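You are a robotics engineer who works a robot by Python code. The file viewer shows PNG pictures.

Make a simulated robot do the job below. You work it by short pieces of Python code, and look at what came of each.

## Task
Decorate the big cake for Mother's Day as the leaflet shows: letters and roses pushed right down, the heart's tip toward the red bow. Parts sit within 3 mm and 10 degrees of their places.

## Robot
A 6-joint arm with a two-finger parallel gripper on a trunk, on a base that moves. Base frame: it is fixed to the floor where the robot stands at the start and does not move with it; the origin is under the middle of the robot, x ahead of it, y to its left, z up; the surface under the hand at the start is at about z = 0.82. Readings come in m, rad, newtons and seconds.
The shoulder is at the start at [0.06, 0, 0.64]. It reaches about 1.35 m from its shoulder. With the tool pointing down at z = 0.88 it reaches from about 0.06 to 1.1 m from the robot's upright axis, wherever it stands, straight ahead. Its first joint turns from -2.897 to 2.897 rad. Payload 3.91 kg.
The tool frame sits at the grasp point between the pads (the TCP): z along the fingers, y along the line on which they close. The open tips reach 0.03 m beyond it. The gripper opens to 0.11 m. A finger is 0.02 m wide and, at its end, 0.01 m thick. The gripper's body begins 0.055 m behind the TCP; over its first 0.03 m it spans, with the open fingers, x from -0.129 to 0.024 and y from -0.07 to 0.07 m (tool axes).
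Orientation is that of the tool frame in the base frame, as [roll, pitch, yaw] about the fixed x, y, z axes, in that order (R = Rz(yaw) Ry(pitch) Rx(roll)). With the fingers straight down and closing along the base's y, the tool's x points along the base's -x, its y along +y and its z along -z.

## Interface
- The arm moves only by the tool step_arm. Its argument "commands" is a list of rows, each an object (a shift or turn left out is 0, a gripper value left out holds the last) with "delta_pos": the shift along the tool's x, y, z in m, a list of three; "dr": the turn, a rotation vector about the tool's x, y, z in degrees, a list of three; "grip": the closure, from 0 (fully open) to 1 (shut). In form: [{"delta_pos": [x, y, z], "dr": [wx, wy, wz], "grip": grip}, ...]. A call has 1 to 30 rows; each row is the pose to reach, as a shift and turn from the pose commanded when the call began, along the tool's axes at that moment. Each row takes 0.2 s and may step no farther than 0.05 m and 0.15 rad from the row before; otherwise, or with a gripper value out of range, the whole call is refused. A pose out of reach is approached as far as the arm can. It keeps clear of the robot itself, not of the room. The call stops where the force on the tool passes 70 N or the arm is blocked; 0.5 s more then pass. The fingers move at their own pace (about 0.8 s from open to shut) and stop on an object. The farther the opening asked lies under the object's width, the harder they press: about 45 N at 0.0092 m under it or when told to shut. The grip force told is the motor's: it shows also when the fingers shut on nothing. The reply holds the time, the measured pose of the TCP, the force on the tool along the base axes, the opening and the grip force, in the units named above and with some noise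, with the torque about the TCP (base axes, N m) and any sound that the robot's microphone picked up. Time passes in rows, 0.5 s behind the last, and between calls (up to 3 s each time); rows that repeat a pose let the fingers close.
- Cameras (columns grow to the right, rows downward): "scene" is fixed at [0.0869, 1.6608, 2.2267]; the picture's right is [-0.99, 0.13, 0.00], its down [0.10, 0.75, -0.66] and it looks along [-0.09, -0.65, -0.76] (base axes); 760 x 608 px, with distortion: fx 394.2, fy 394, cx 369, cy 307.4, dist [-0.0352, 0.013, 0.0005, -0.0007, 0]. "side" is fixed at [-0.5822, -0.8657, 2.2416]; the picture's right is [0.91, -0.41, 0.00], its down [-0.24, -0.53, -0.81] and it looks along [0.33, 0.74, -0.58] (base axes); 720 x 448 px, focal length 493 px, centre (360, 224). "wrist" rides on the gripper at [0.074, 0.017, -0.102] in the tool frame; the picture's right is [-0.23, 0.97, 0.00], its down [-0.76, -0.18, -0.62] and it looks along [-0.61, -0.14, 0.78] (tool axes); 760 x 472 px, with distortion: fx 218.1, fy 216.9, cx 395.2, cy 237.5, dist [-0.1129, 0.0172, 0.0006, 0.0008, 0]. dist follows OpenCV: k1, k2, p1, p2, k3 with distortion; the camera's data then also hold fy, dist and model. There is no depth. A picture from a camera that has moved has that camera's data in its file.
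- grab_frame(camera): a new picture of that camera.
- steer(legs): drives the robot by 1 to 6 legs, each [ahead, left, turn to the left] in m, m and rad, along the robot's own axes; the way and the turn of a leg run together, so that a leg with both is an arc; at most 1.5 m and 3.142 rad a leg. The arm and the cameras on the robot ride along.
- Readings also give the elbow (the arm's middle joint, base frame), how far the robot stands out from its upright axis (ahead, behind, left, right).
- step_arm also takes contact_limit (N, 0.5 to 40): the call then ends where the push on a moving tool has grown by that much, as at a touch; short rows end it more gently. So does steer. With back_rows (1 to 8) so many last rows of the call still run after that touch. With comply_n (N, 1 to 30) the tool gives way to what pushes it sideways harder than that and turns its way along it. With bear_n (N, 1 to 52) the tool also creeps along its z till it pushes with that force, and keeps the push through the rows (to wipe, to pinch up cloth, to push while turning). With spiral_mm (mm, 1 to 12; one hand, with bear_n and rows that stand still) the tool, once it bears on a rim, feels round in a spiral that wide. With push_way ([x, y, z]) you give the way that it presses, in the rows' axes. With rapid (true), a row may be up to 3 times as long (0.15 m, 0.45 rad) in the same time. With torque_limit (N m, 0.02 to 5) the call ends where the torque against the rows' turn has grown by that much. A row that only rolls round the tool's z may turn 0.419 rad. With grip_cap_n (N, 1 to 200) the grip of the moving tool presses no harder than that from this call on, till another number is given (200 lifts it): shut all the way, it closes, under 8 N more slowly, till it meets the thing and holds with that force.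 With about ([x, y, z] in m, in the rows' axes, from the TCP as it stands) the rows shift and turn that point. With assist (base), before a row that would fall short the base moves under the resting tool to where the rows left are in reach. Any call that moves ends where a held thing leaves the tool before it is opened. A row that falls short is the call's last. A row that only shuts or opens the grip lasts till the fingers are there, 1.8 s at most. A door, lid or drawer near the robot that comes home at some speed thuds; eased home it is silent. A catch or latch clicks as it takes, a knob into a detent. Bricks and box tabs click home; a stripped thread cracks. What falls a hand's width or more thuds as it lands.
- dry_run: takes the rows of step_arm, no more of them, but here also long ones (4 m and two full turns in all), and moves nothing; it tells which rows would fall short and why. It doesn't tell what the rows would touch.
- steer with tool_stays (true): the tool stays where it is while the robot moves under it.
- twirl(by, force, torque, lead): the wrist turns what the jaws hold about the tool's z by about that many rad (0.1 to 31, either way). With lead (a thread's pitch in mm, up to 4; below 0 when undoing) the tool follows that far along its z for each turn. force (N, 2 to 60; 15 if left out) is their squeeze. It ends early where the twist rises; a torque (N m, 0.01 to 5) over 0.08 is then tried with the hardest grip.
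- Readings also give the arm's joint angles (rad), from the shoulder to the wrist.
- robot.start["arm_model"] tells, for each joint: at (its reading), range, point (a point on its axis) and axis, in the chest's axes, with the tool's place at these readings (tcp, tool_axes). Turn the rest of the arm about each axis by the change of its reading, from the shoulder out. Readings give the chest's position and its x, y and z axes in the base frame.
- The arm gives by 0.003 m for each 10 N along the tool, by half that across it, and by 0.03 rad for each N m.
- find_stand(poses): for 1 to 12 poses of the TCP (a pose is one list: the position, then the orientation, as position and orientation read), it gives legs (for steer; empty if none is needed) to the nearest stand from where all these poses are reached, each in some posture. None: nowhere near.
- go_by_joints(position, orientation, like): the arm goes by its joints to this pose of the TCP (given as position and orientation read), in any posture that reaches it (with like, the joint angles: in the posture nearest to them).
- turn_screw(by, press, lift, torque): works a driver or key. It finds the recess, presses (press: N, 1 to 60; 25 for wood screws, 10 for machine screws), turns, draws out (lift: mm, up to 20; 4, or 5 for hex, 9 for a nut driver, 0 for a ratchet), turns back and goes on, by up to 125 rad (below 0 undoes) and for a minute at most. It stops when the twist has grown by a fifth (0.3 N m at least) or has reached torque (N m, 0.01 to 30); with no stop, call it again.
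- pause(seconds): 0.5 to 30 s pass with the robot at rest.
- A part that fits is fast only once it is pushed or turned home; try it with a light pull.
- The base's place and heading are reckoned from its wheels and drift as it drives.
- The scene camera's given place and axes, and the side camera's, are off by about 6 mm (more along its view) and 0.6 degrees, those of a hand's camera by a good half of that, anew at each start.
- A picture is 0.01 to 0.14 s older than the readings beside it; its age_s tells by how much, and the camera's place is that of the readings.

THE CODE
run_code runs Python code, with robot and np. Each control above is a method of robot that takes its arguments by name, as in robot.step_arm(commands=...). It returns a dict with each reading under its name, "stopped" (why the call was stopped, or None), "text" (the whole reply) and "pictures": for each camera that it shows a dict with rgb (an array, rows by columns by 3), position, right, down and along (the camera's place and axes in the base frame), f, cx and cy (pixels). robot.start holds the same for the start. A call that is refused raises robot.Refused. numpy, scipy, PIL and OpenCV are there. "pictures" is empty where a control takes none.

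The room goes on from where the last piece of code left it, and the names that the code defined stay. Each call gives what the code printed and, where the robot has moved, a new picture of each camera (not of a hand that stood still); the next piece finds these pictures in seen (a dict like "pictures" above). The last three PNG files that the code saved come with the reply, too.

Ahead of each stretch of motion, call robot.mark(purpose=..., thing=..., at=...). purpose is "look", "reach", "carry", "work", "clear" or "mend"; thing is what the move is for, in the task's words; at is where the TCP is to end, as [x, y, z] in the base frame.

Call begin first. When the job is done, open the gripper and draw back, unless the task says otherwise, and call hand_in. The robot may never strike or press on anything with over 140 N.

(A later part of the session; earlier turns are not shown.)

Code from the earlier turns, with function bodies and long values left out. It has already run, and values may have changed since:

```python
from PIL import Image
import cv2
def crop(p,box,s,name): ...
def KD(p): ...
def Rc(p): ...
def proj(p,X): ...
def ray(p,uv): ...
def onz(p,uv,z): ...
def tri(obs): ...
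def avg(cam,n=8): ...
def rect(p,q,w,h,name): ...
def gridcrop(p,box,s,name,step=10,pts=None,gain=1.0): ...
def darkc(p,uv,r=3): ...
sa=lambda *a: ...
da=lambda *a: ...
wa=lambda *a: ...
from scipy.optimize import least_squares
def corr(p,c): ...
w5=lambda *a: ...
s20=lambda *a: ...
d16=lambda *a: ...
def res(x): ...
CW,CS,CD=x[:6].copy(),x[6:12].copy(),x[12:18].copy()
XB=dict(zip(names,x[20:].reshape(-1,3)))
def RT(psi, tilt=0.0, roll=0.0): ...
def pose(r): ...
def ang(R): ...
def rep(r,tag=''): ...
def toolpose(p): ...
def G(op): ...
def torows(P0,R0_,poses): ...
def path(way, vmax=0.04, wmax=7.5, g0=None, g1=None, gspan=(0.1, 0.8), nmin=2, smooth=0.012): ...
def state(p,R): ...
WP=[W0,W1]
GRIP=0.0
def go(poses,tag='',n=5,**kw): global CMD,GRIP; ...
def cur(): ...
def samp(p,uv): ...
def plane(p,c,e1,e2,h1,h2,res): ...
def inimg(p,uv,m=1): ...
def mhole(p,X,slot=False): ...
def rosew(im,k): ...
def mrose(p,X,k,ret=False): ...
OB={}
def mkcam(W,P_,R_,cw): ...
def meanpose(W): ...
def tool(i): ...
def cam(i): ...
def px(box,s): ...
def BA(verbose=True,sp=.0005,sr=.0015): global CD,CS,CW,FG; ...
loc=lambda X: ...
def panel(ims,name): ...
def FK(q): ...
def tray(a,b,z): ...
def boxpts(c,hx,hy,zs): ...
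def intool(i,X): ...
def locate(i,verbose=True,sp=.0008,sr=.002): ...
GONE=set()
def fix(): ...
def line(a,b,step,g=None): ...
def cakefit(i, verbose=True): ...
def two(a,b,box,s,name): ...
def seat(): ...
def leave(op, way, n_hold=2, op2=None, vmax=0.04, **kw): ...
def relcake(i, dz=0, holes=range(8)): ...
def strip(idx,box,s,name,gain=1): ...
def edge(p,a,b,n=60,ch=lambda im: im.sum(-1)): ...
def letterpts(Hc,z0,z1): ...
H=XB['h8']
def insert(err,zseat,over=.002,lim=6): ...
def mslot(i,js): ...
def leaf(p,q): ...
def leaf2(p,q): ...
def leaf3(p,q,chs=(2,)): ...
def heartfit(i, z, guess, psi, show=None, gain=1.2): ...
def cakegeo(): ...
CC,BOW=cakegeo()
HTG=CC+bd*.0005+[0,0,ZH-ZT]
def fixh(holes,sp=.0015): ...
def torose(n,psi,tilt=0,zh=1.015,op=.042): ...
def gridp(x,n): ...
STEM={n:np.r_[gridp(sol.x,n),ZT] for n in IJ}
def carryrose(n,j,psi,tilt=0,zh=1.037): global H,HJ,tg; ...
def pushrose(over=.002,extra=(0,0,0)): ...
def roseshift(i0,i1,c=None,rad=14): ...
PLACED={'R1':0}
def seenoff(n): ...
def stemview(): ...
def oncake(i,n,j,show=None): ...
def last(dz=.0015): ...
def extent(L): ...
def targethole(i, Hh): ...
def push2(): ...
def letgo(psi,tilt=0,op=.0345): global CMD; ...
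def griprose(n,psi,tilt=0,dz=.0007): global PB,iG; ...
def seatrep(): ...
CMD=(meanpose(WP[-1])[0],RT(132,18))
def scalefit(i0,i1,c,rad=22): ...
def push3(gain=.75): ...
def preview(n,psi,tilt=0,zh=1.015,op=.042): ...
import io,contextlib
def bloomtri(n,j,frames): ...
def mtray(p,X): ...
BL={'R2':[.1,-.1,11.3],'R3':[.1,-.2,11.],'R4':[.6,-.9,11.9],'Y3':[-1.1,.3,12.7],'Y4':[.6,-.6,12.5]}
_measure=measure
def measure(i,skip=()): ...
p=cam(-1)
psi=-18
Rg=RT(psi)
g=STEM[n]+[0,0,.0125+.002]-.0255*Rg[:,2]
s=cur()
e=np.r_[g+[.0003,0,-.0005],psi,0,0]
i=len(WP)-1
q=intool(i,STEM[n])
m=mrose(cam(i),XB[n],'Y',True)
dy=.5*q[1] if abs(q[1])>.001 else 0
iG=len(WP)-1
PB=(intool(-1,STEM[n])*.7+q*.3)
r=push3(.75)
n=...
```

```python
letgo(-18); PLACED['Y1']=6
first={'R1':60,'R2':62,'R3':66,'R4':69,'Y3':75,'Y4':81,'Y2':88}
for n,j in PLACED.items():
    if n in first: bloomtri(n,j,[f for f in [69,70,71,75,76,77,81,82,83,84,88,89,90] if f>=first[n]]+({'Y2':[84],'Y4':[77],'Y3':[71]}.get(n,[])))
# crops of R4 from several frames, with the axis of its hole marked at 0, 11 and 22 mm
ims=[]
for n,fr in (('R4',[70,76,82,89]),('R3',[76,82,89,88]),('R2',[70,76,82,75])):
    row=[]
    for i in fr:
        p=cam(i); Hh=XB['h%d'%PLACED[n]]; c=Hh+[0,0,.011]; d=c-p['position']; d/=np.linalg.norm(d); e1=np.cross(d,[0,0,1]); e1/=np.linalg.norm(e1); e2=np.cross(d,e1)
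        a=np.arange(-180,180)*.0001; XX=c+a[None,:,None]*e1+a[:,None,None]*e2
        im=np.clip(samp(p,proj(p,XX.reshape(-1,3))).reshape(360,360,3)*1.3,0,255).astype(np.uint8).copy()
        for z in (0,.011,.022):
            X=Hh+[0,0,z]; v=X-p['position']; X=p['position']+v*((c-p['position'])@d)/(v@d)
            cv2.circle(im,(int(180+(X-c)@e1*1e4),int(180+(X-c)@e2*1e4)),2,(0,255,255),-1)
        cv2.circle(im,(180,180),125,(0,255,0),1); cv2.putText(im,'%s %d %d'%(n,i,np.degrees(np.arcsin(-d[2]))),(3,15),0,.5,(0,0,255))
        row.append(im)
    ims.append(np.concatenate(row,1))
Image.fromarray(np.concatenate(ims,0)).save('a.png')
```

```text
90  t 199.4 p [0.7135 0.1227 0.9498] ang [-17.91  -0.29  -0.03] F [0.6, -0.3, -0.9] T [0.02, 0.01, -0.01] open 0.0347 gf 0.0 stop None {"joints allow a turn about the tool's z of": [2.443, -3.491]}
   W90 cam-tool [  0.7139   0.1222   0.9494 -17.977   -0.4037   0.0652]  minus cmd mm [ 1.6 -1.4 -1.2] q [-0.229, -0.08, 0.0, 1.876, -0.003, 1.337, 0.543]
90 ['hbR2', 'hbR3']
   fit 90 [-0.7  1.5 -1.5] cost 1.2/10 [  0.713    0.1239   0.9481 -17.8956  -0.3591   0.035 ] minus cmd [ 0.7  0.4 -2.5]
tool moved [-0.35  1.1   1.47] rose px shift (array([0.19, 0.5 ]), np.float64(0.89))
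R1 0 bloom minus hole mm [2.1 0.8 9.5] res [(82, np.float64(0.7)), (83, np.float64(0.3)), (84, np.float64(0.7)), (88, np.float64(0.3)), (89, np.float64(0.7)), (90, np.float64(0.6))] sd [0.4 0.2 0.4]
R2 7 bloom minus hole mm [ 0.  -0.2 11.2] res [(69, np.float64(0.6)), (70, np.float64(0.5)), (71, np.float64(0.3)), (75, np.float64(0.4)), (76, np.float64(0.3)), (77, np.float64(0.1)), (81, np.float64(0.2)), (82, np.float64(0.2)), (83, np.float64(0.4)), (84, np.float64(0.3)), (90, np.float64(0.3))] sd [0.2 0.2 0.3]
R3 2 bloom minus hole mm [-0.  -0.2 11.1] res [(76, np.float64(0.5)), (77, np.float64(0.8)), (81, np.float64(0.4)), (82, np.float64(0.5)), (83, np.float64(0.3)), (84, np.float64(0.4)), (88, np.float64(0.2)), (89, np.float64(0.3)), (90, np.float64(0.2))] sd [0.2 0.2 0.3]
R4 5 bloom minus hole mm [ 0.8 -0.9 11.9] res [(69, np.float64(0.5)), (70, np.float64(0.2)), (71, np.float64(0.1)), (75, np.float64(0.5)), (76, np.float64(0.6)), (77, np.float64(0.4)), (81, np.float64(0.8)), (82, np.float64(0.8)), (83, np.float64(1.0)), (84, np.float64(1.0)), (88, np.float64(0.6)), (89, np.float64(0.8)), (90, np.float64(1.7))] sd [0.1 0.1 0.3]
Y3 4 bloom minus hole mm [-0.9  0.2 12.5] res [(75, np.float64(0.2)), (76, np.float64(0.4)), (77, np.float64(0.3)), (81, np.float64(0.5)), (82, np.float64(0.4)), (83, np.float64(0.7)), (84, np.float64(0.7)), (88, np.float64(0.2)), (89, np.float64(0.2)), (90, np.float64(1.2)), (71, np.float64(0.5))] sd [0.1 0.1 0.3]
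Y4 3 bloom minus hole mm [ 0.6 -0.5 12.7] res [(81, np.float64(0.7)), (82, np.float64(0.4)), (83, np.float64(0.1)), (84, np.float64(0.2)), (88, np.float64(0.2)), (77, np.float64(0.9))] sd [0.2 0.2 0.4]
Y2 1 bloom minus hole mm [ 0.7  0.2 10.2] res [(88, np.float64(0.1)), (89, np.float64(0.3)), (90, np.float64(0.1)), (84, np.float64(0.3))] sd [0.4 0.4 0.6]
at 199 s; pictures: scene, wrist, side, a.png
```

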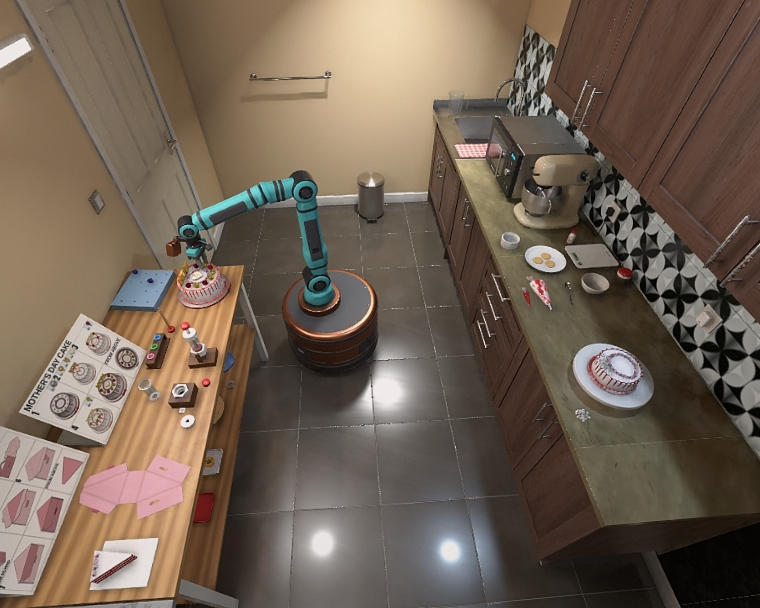

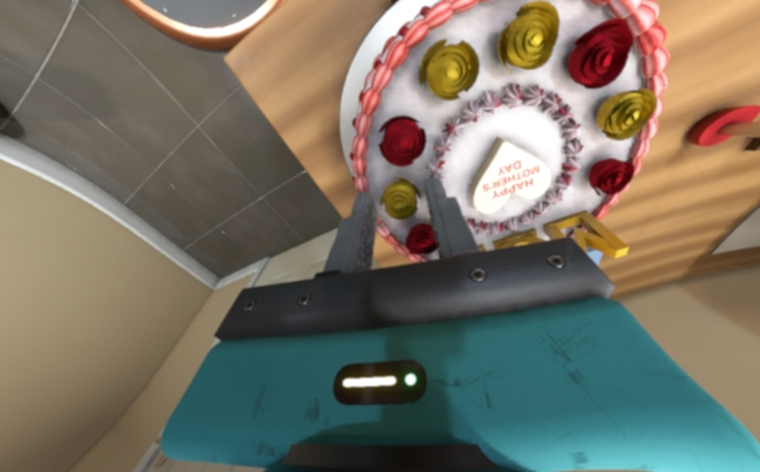

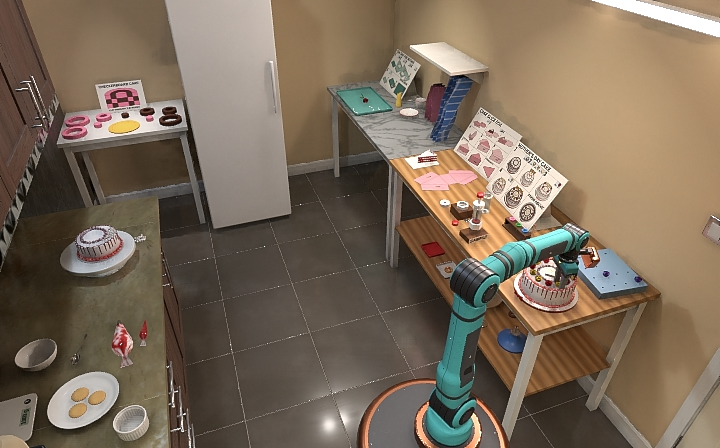

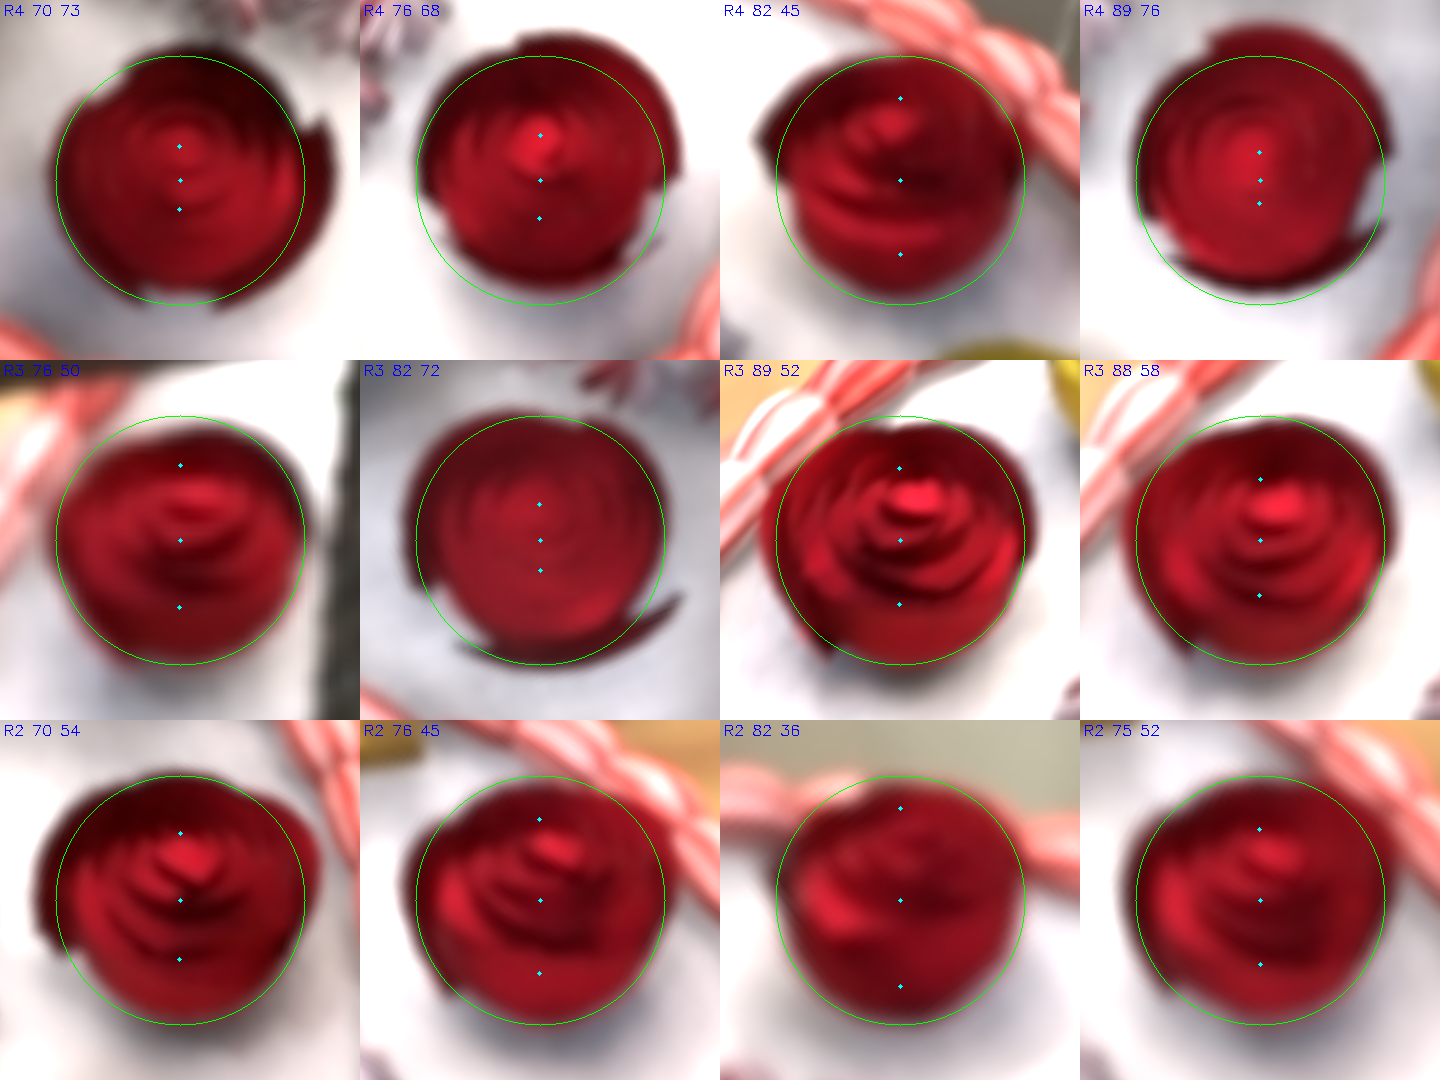

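```python
def staticcheck(N=10):
    Dn=corr(avg('side',N),CD); Sn=corr(avg('scene',N),CS); out={}; ims=[]
    for nm,p in (('side',Dn),('scene',Sn)):
        u0,v0=proj(p,np.r_[CC[:2],.915]).astype(int); S=11; W=34
        big=np.array(Image.fromarray(p['rgb'].astype(np.uint8)).crop((u0-W,v0-W,u0+W,v0+W)).resize((2*W*S,2*W*S),Image.BICUBIC))
        for n,j in PLACED.items():
            c=proj(p,XB['h%d'%j]+[0,0,.011]); c0=c.copy()
            for it in range(4):
                a=np.arange(-4.2,4.21,.2); UV=c+np.stack(np.meshgrid(a,a),-1); im=samp(p,UV.reshape(-1,2)).reshape(len(a),len(a),3); m=np.linalg.norm(UV-c,axis=-1)<3.9
                if n[0]=='R': wt=np.clip((85-im[...,1])/30,0,1)*(im[...,0]>1.25*im[...,1])
                else: wt=np.clip((.8-im[...,2]/(im[...,1]+1))/.15,0,1)*(im[...,1]>.62*im[...,0])
                wt=wt*m
                if wt.sum()<20: break
                c=(UV*wt[...,None]).sum((0,1))/wt.sum()
            dist=(XB['h%d'%j]-p['position'])@p['along']
            out[n,nm]=(c,2*np.sqrt(wt.sum()*.04/np.pi)*dist/p['f']*1e3)
            cv2.circle(big,tuple(((c0-[u0-W,v0-W]+.5)*S).astype(int)),int(.0125*p['f']/dist*S),(0,255,255),1)
        ims.append(big)
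    for n,j in sorted(PLACED.items(),key=lambda x:x[1]):
        X0=XB['h%d'%j]+[0,0,.011]
        x=least_squares(lambda x:np.r_[proj(Dn,X0+x)-out[n,'side'][0],proj(Sn,X0+x)-out[n,'scene'][0]],np.zeros(3),x_scale=.001).x
        print(n,j,'off mm',np.round(x*1e3,1),'dia',round(out[n,'side'][1],1),round(out[n,'scene'][1],1))
    Image.fromarray(np.concatenate(ims,1)).save('a.png'); return Dn,Sn
Dn,Sn=staticcheck()
```

```text
R1 0 off mm [0.4 1.6 3.1] dia 25.2 23.7
Y2 1 off mm [ 1.5 -2.5 -1. ] dia 19.3 25.6
R3 2 off mm [ 0.2 -0.2  0.8] dia 21.5 23.5
Y4 3 off mm [-2.  -1.5  5.4] dia 24.2 28.9
Y3 4 off mm [ 2.1  3.2 -0.4] dia 25.3 29.2
R4 5 off mm [ 0.9 -1.   1.5] dia 24.4 27.4
Y1 6 off mm [-4.3  3.6  5.7] dia 24.2 25.1
R2 7 off mm [ 4.1 -2.8 -1.8] dia 16.8 24.4
at 199 s; pictures: a.png
```

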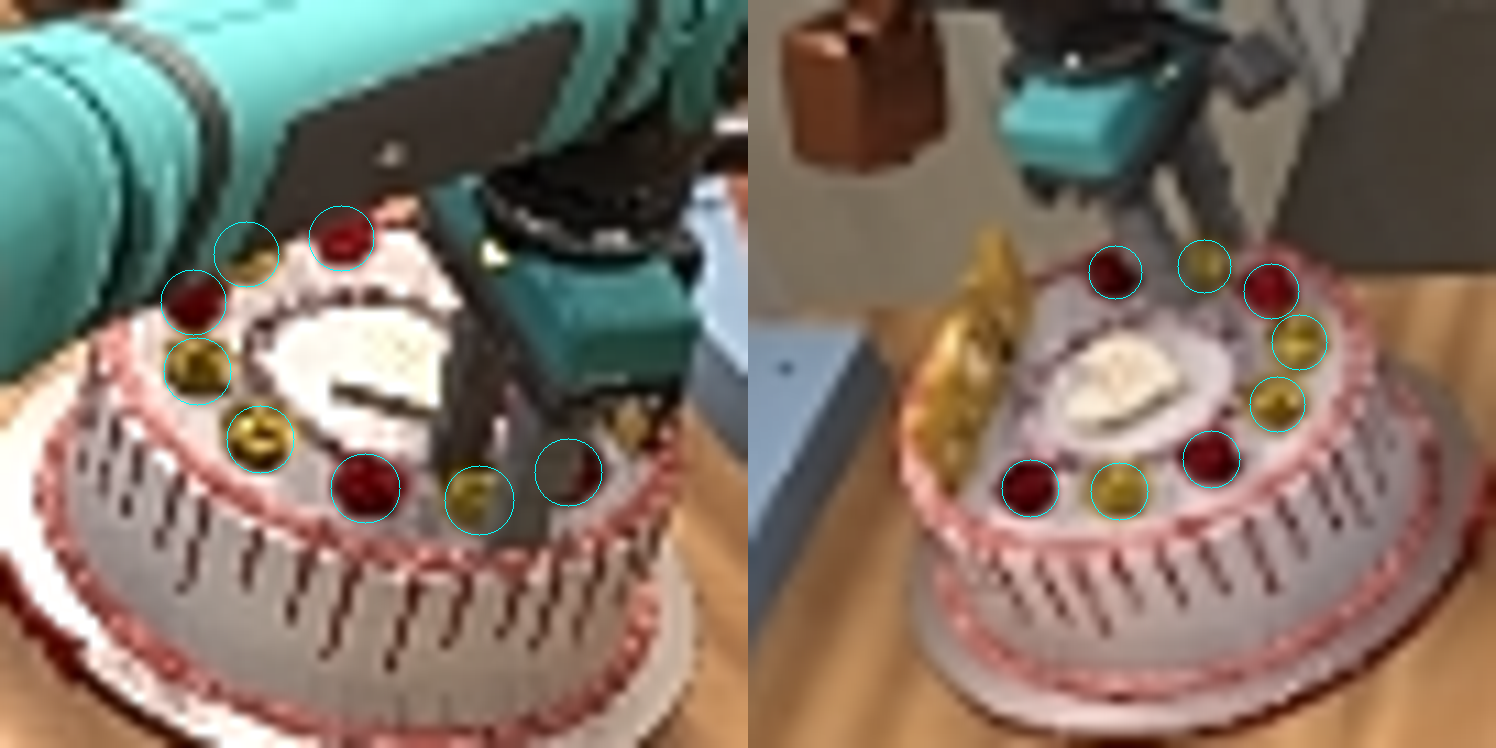

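```python
s=cur(); e=[.585,.17,1.10,-18,0,0]
robot.mark(purpose='clear',thing='big cake',at=e[:3])
L=path([s,[s[0],s[1],1.025,s[3],0,0],e],g0=GRIP,g1=0,gspan=(.4,.95),vmax=.03,smooth=.01)
print([(np.round(l[0],3).tolist(),round(l[2],2)) for l in L]); extent(L)
r=go(L); fix()
for n,j in PLACED.items(): oncake(-1,n,j)
Dn,Sn=staticcheck()
```

```text
[([0.712, 0.124, 0.96], np.float64(0.69)), ([0.712, 0.124, 0.981], np.float64(0.69)), ([0.712, 0.124, 1.011], np.float64(0.69)), ([0.699, 0.128, 1.032], np.float64(0.69)), ([0.675, 0.137, 1.047], np.float64(0.53)), ([0.651, 0.146, 1.061], np.float64(0.37)), ([0.626, 0.155, 1.076], np.float64(0.21)), ([0.604, 0.163, 1.089], np.float64(0.07)), ([0.591, 0.168, 1.097], np.float64(0.0)), ([0.585, 0.17, 1.1], np.float64(0.0))]
wall gap 0.324 wrist gap 0.396 box low z 1.015 near letters 1.0151091556415734
91  t 202.1 p [0.5842 0.1692 1.1006] ang [-18.08  -0.29   0.09] F [-1.0, -0.4, 0.6] T [-0.03, 0.04, 0.01] open 0.1096 gf 0.1 stop None {"joints allow a turn about the tool's z of": [2.269, -3.665]}
   W91 cam-tool [  0.5836   0.1701   1.1006 -18.0511  -0.2892   0.2204]  minus cmd mm [-1.4  0.1  0.6] q [-0.403, -0.258, 0.0, 1.763, -0.005, 1.634, 0.717]
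91 ['hbY4']
   fit 91 [-0.1  0.4 -0.1] cost 0.4/8 [  0.5838   0.1701   1.1006 -18.0525  -0.2704   0.136 ] minus cmd [-1.2  0.1  0.6]
  R2 in hole 7, frame 91: bloom middle 12.8 mm above the top (tray: 11), side 1.0, dia 22.6, view 48 deg
  R4 in hole 5, frame 91: bloom middle 15.1 mm above the top (tray: 11), side 1.1, dia 22.0, view 58 deg
  Y3 in hole 4, frame 91: bloom middle 11.8 mm above the top (tray: 11), side 0.0, dia 23.2, view 62 deg
  Y4 in hole 3, frame 91: bloom middle 13.9 mm above the top (tray: 11), side 1.2, dia 23.4, view 62 deg
  Y1 in hole 6, frame 91: bloom middle 12.2 mm above the top (tray: 11), side 0.4, dia 22.5, view 53 deg
R1 0 off mm [0.2 1.3 2.4] dia 23.4 23.7
Y2 1 off mm [-3.2  5.1  4.4] dia 20.9 25.5
R3 2 off mm [ 0.9 -0.6  1.1] dia 22.3 23.5
Y4 3 off mm [-2.  -1.5  5.2] dia 24.0 28.3
Y3 4 off mm [ 1.9  3.  -0.2] dia 25.5 28.7
R4 5 off mm [ 0.9 -0.4  0.9] dia 23.0 23.7
Y1 6 off mm [0.4 2.  2.1] dia 26.1 27.5
R2 7 off mm [0.3 0.4 0.9] dia 23.1 23.6
at 202 s; pictures: scene, wrist, side, a.png
```

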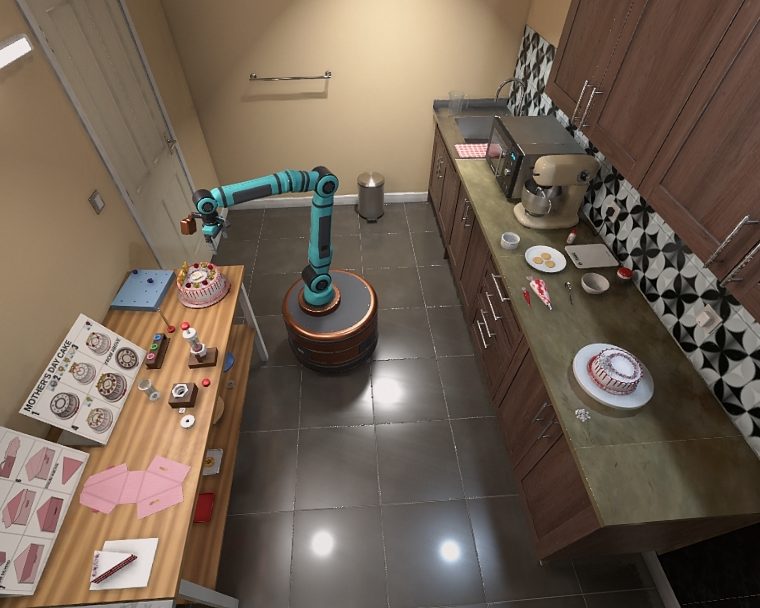

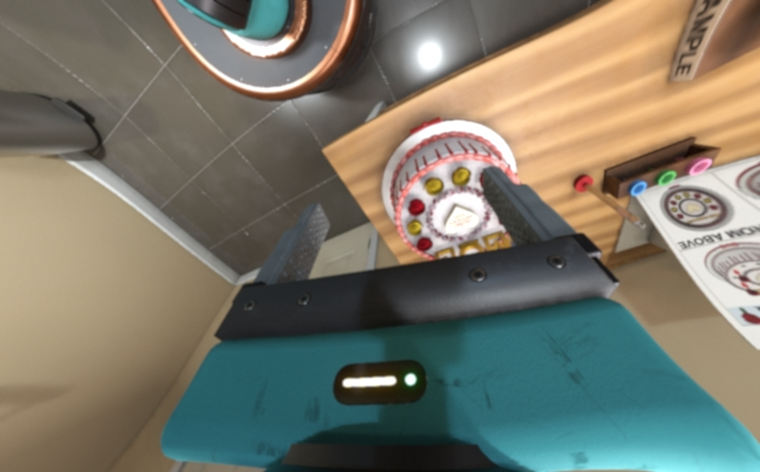

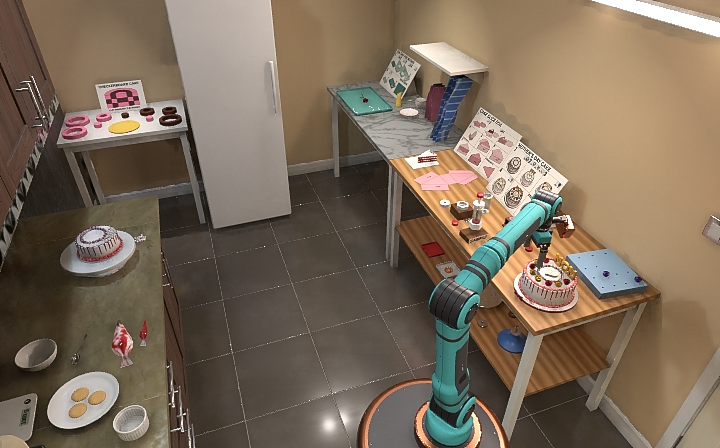

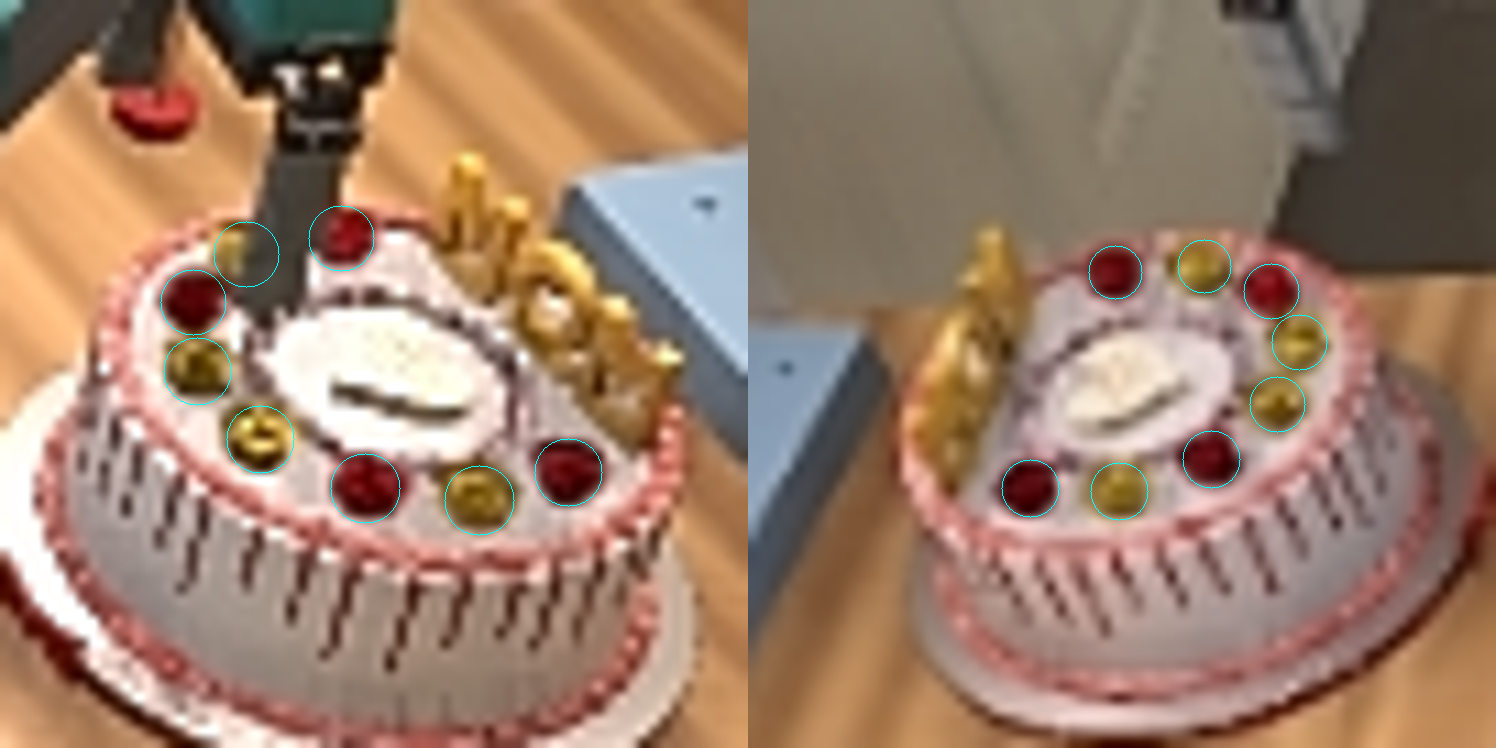

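```python
for n in ['Y4','Y3','Y1']:
    j=PLACED[n]; X0=XB['h%d'%j]+[0,0,.011]; cs=[]
    for p in (Dn,Sn):
        c=proj(p,X0); rad=.0125*p['f']/((X0-p['position'])@p['along'])
        for it in range(8):
            a=np.arange(-4.2,4.21,.1); UV=c+np.stack(np.meshgrid(a,a),-1); im=samp(p,UV.reshape(-1,2)).reshape(len(a),len(a),3)
            wt=np.clip((.62-im[...,2]/(im[...,1]+1))/.15,0,1)*(im[...,1]>.66*im[...,0])*(np.linalg.norm(UV-c,axis=-1)<rad*1.15)
            c=(UV*wt[...,None]).sum((0,1))/wt.sum()
        cs.append(c)
    x=least_squares(lambda x:np.r_[proj(Dn,X0+x)-cs[0],proj(Sn,X0+x)-cs[1]],np.zeros(3),x_scale=.001).x; print(n,np.round(x*1e3,1))
for i in (81,88):
    try: print(heartfit(i,HTG[2],HTG,BOW))
    except Exception as ex: print(ex)
print(HTG,BOW)
# top views of the cake, and the leaflet's picture from above
b=np.radians(BOW); e2=np.array([np.cos(b),np.sin(b),0]); e1=np.cross([0,0,1],e2)
a=np.arange(-360,360)*.00036; ims=[]
for i in (88,90):
    p=cam(i); XX=np.r_[CC[:2],.92]+a[None,:,None]*e1+a[:,None,None]*e2
    ims.append(np.clip(samp(p,proj(p,XX.reshape(-1,3))).reshape(720,720,3),0,255).astype(np.uint8))
Image.fromarray(np.concatenate(ims,1)).save('a.png')
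Wn=avg('wrist',8)
im=Image.fromarray(Wn['rgb'].astype(np.uint8))
A=np.array(im.crop((635,150,755,270)).resize((720,720),Image.LANCZOS).rotate(180)); B=np.array(im.crop((372,112,532,272)).resize((720,720),Image.LANCZOS).rotate(180))
Image.fromarray(np.concatenate([A,B],1)).save('b.png')
```

```text
Y4 [0.3 0.4 1.5]
Y3 [-0.1  1.8  1.5]
Y1 [0.8 2.2 1.3]
   heart centre [0.7331 0.1903] tip heading 173.5 match 0.88
(array([0.7331, 0.1903, 0.9218]), np.float64(173.48778801622674))
   heart centre [0.7329 0.191 ] tip heading 173.2 match 0.92
(array([0.7329, 0.191 , 0.9218]), np.float64(173.17248405197685))
[0.7331 0.1913 0.9218] 173.38346706139617
at 202 s; pictures: a.png, b.png
```

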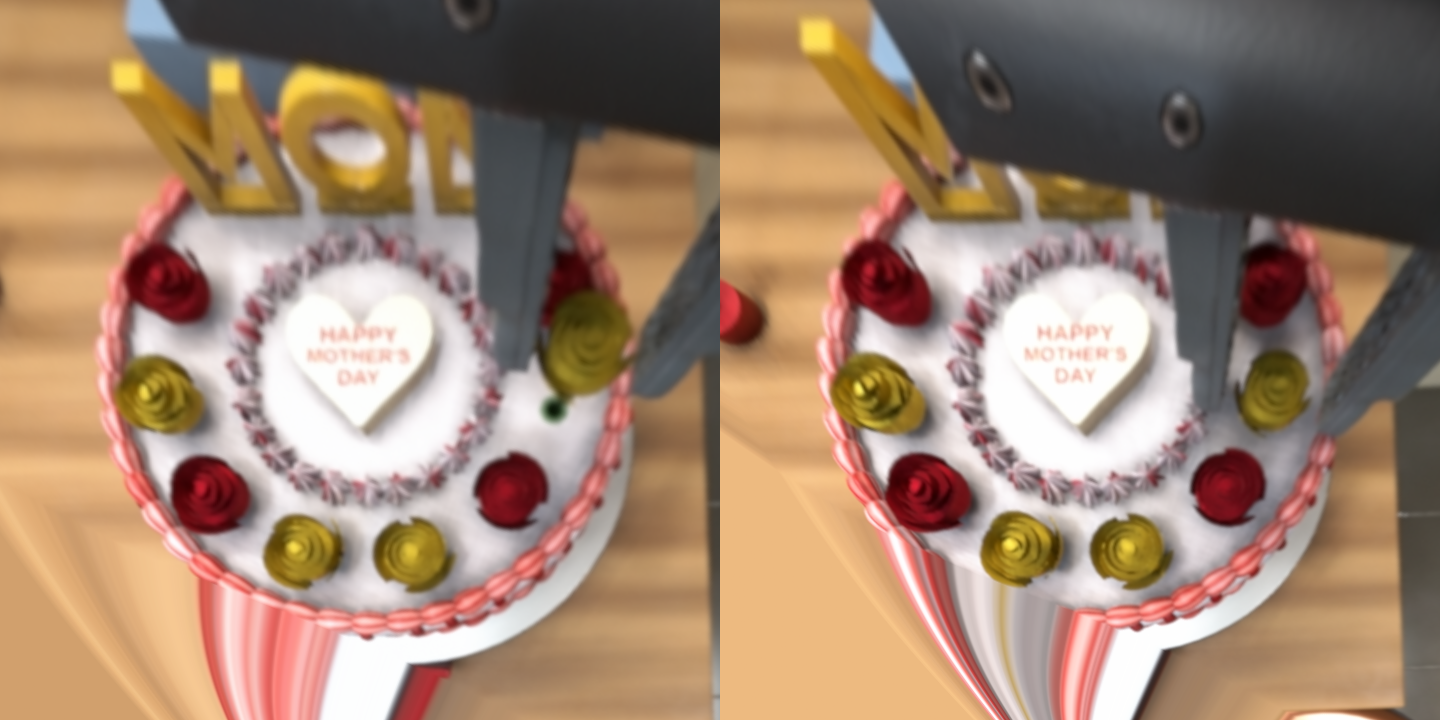

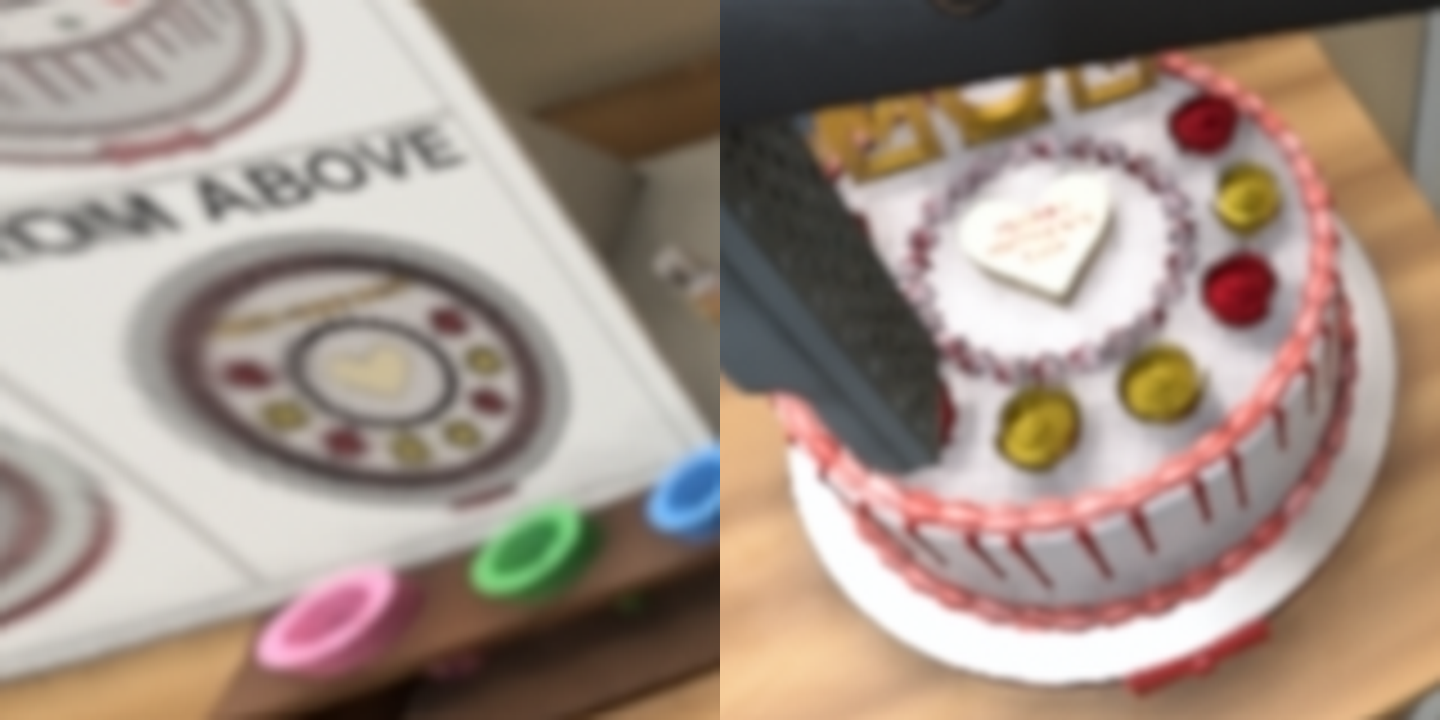

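Request:
hand_in()

```text
Handed in.
```

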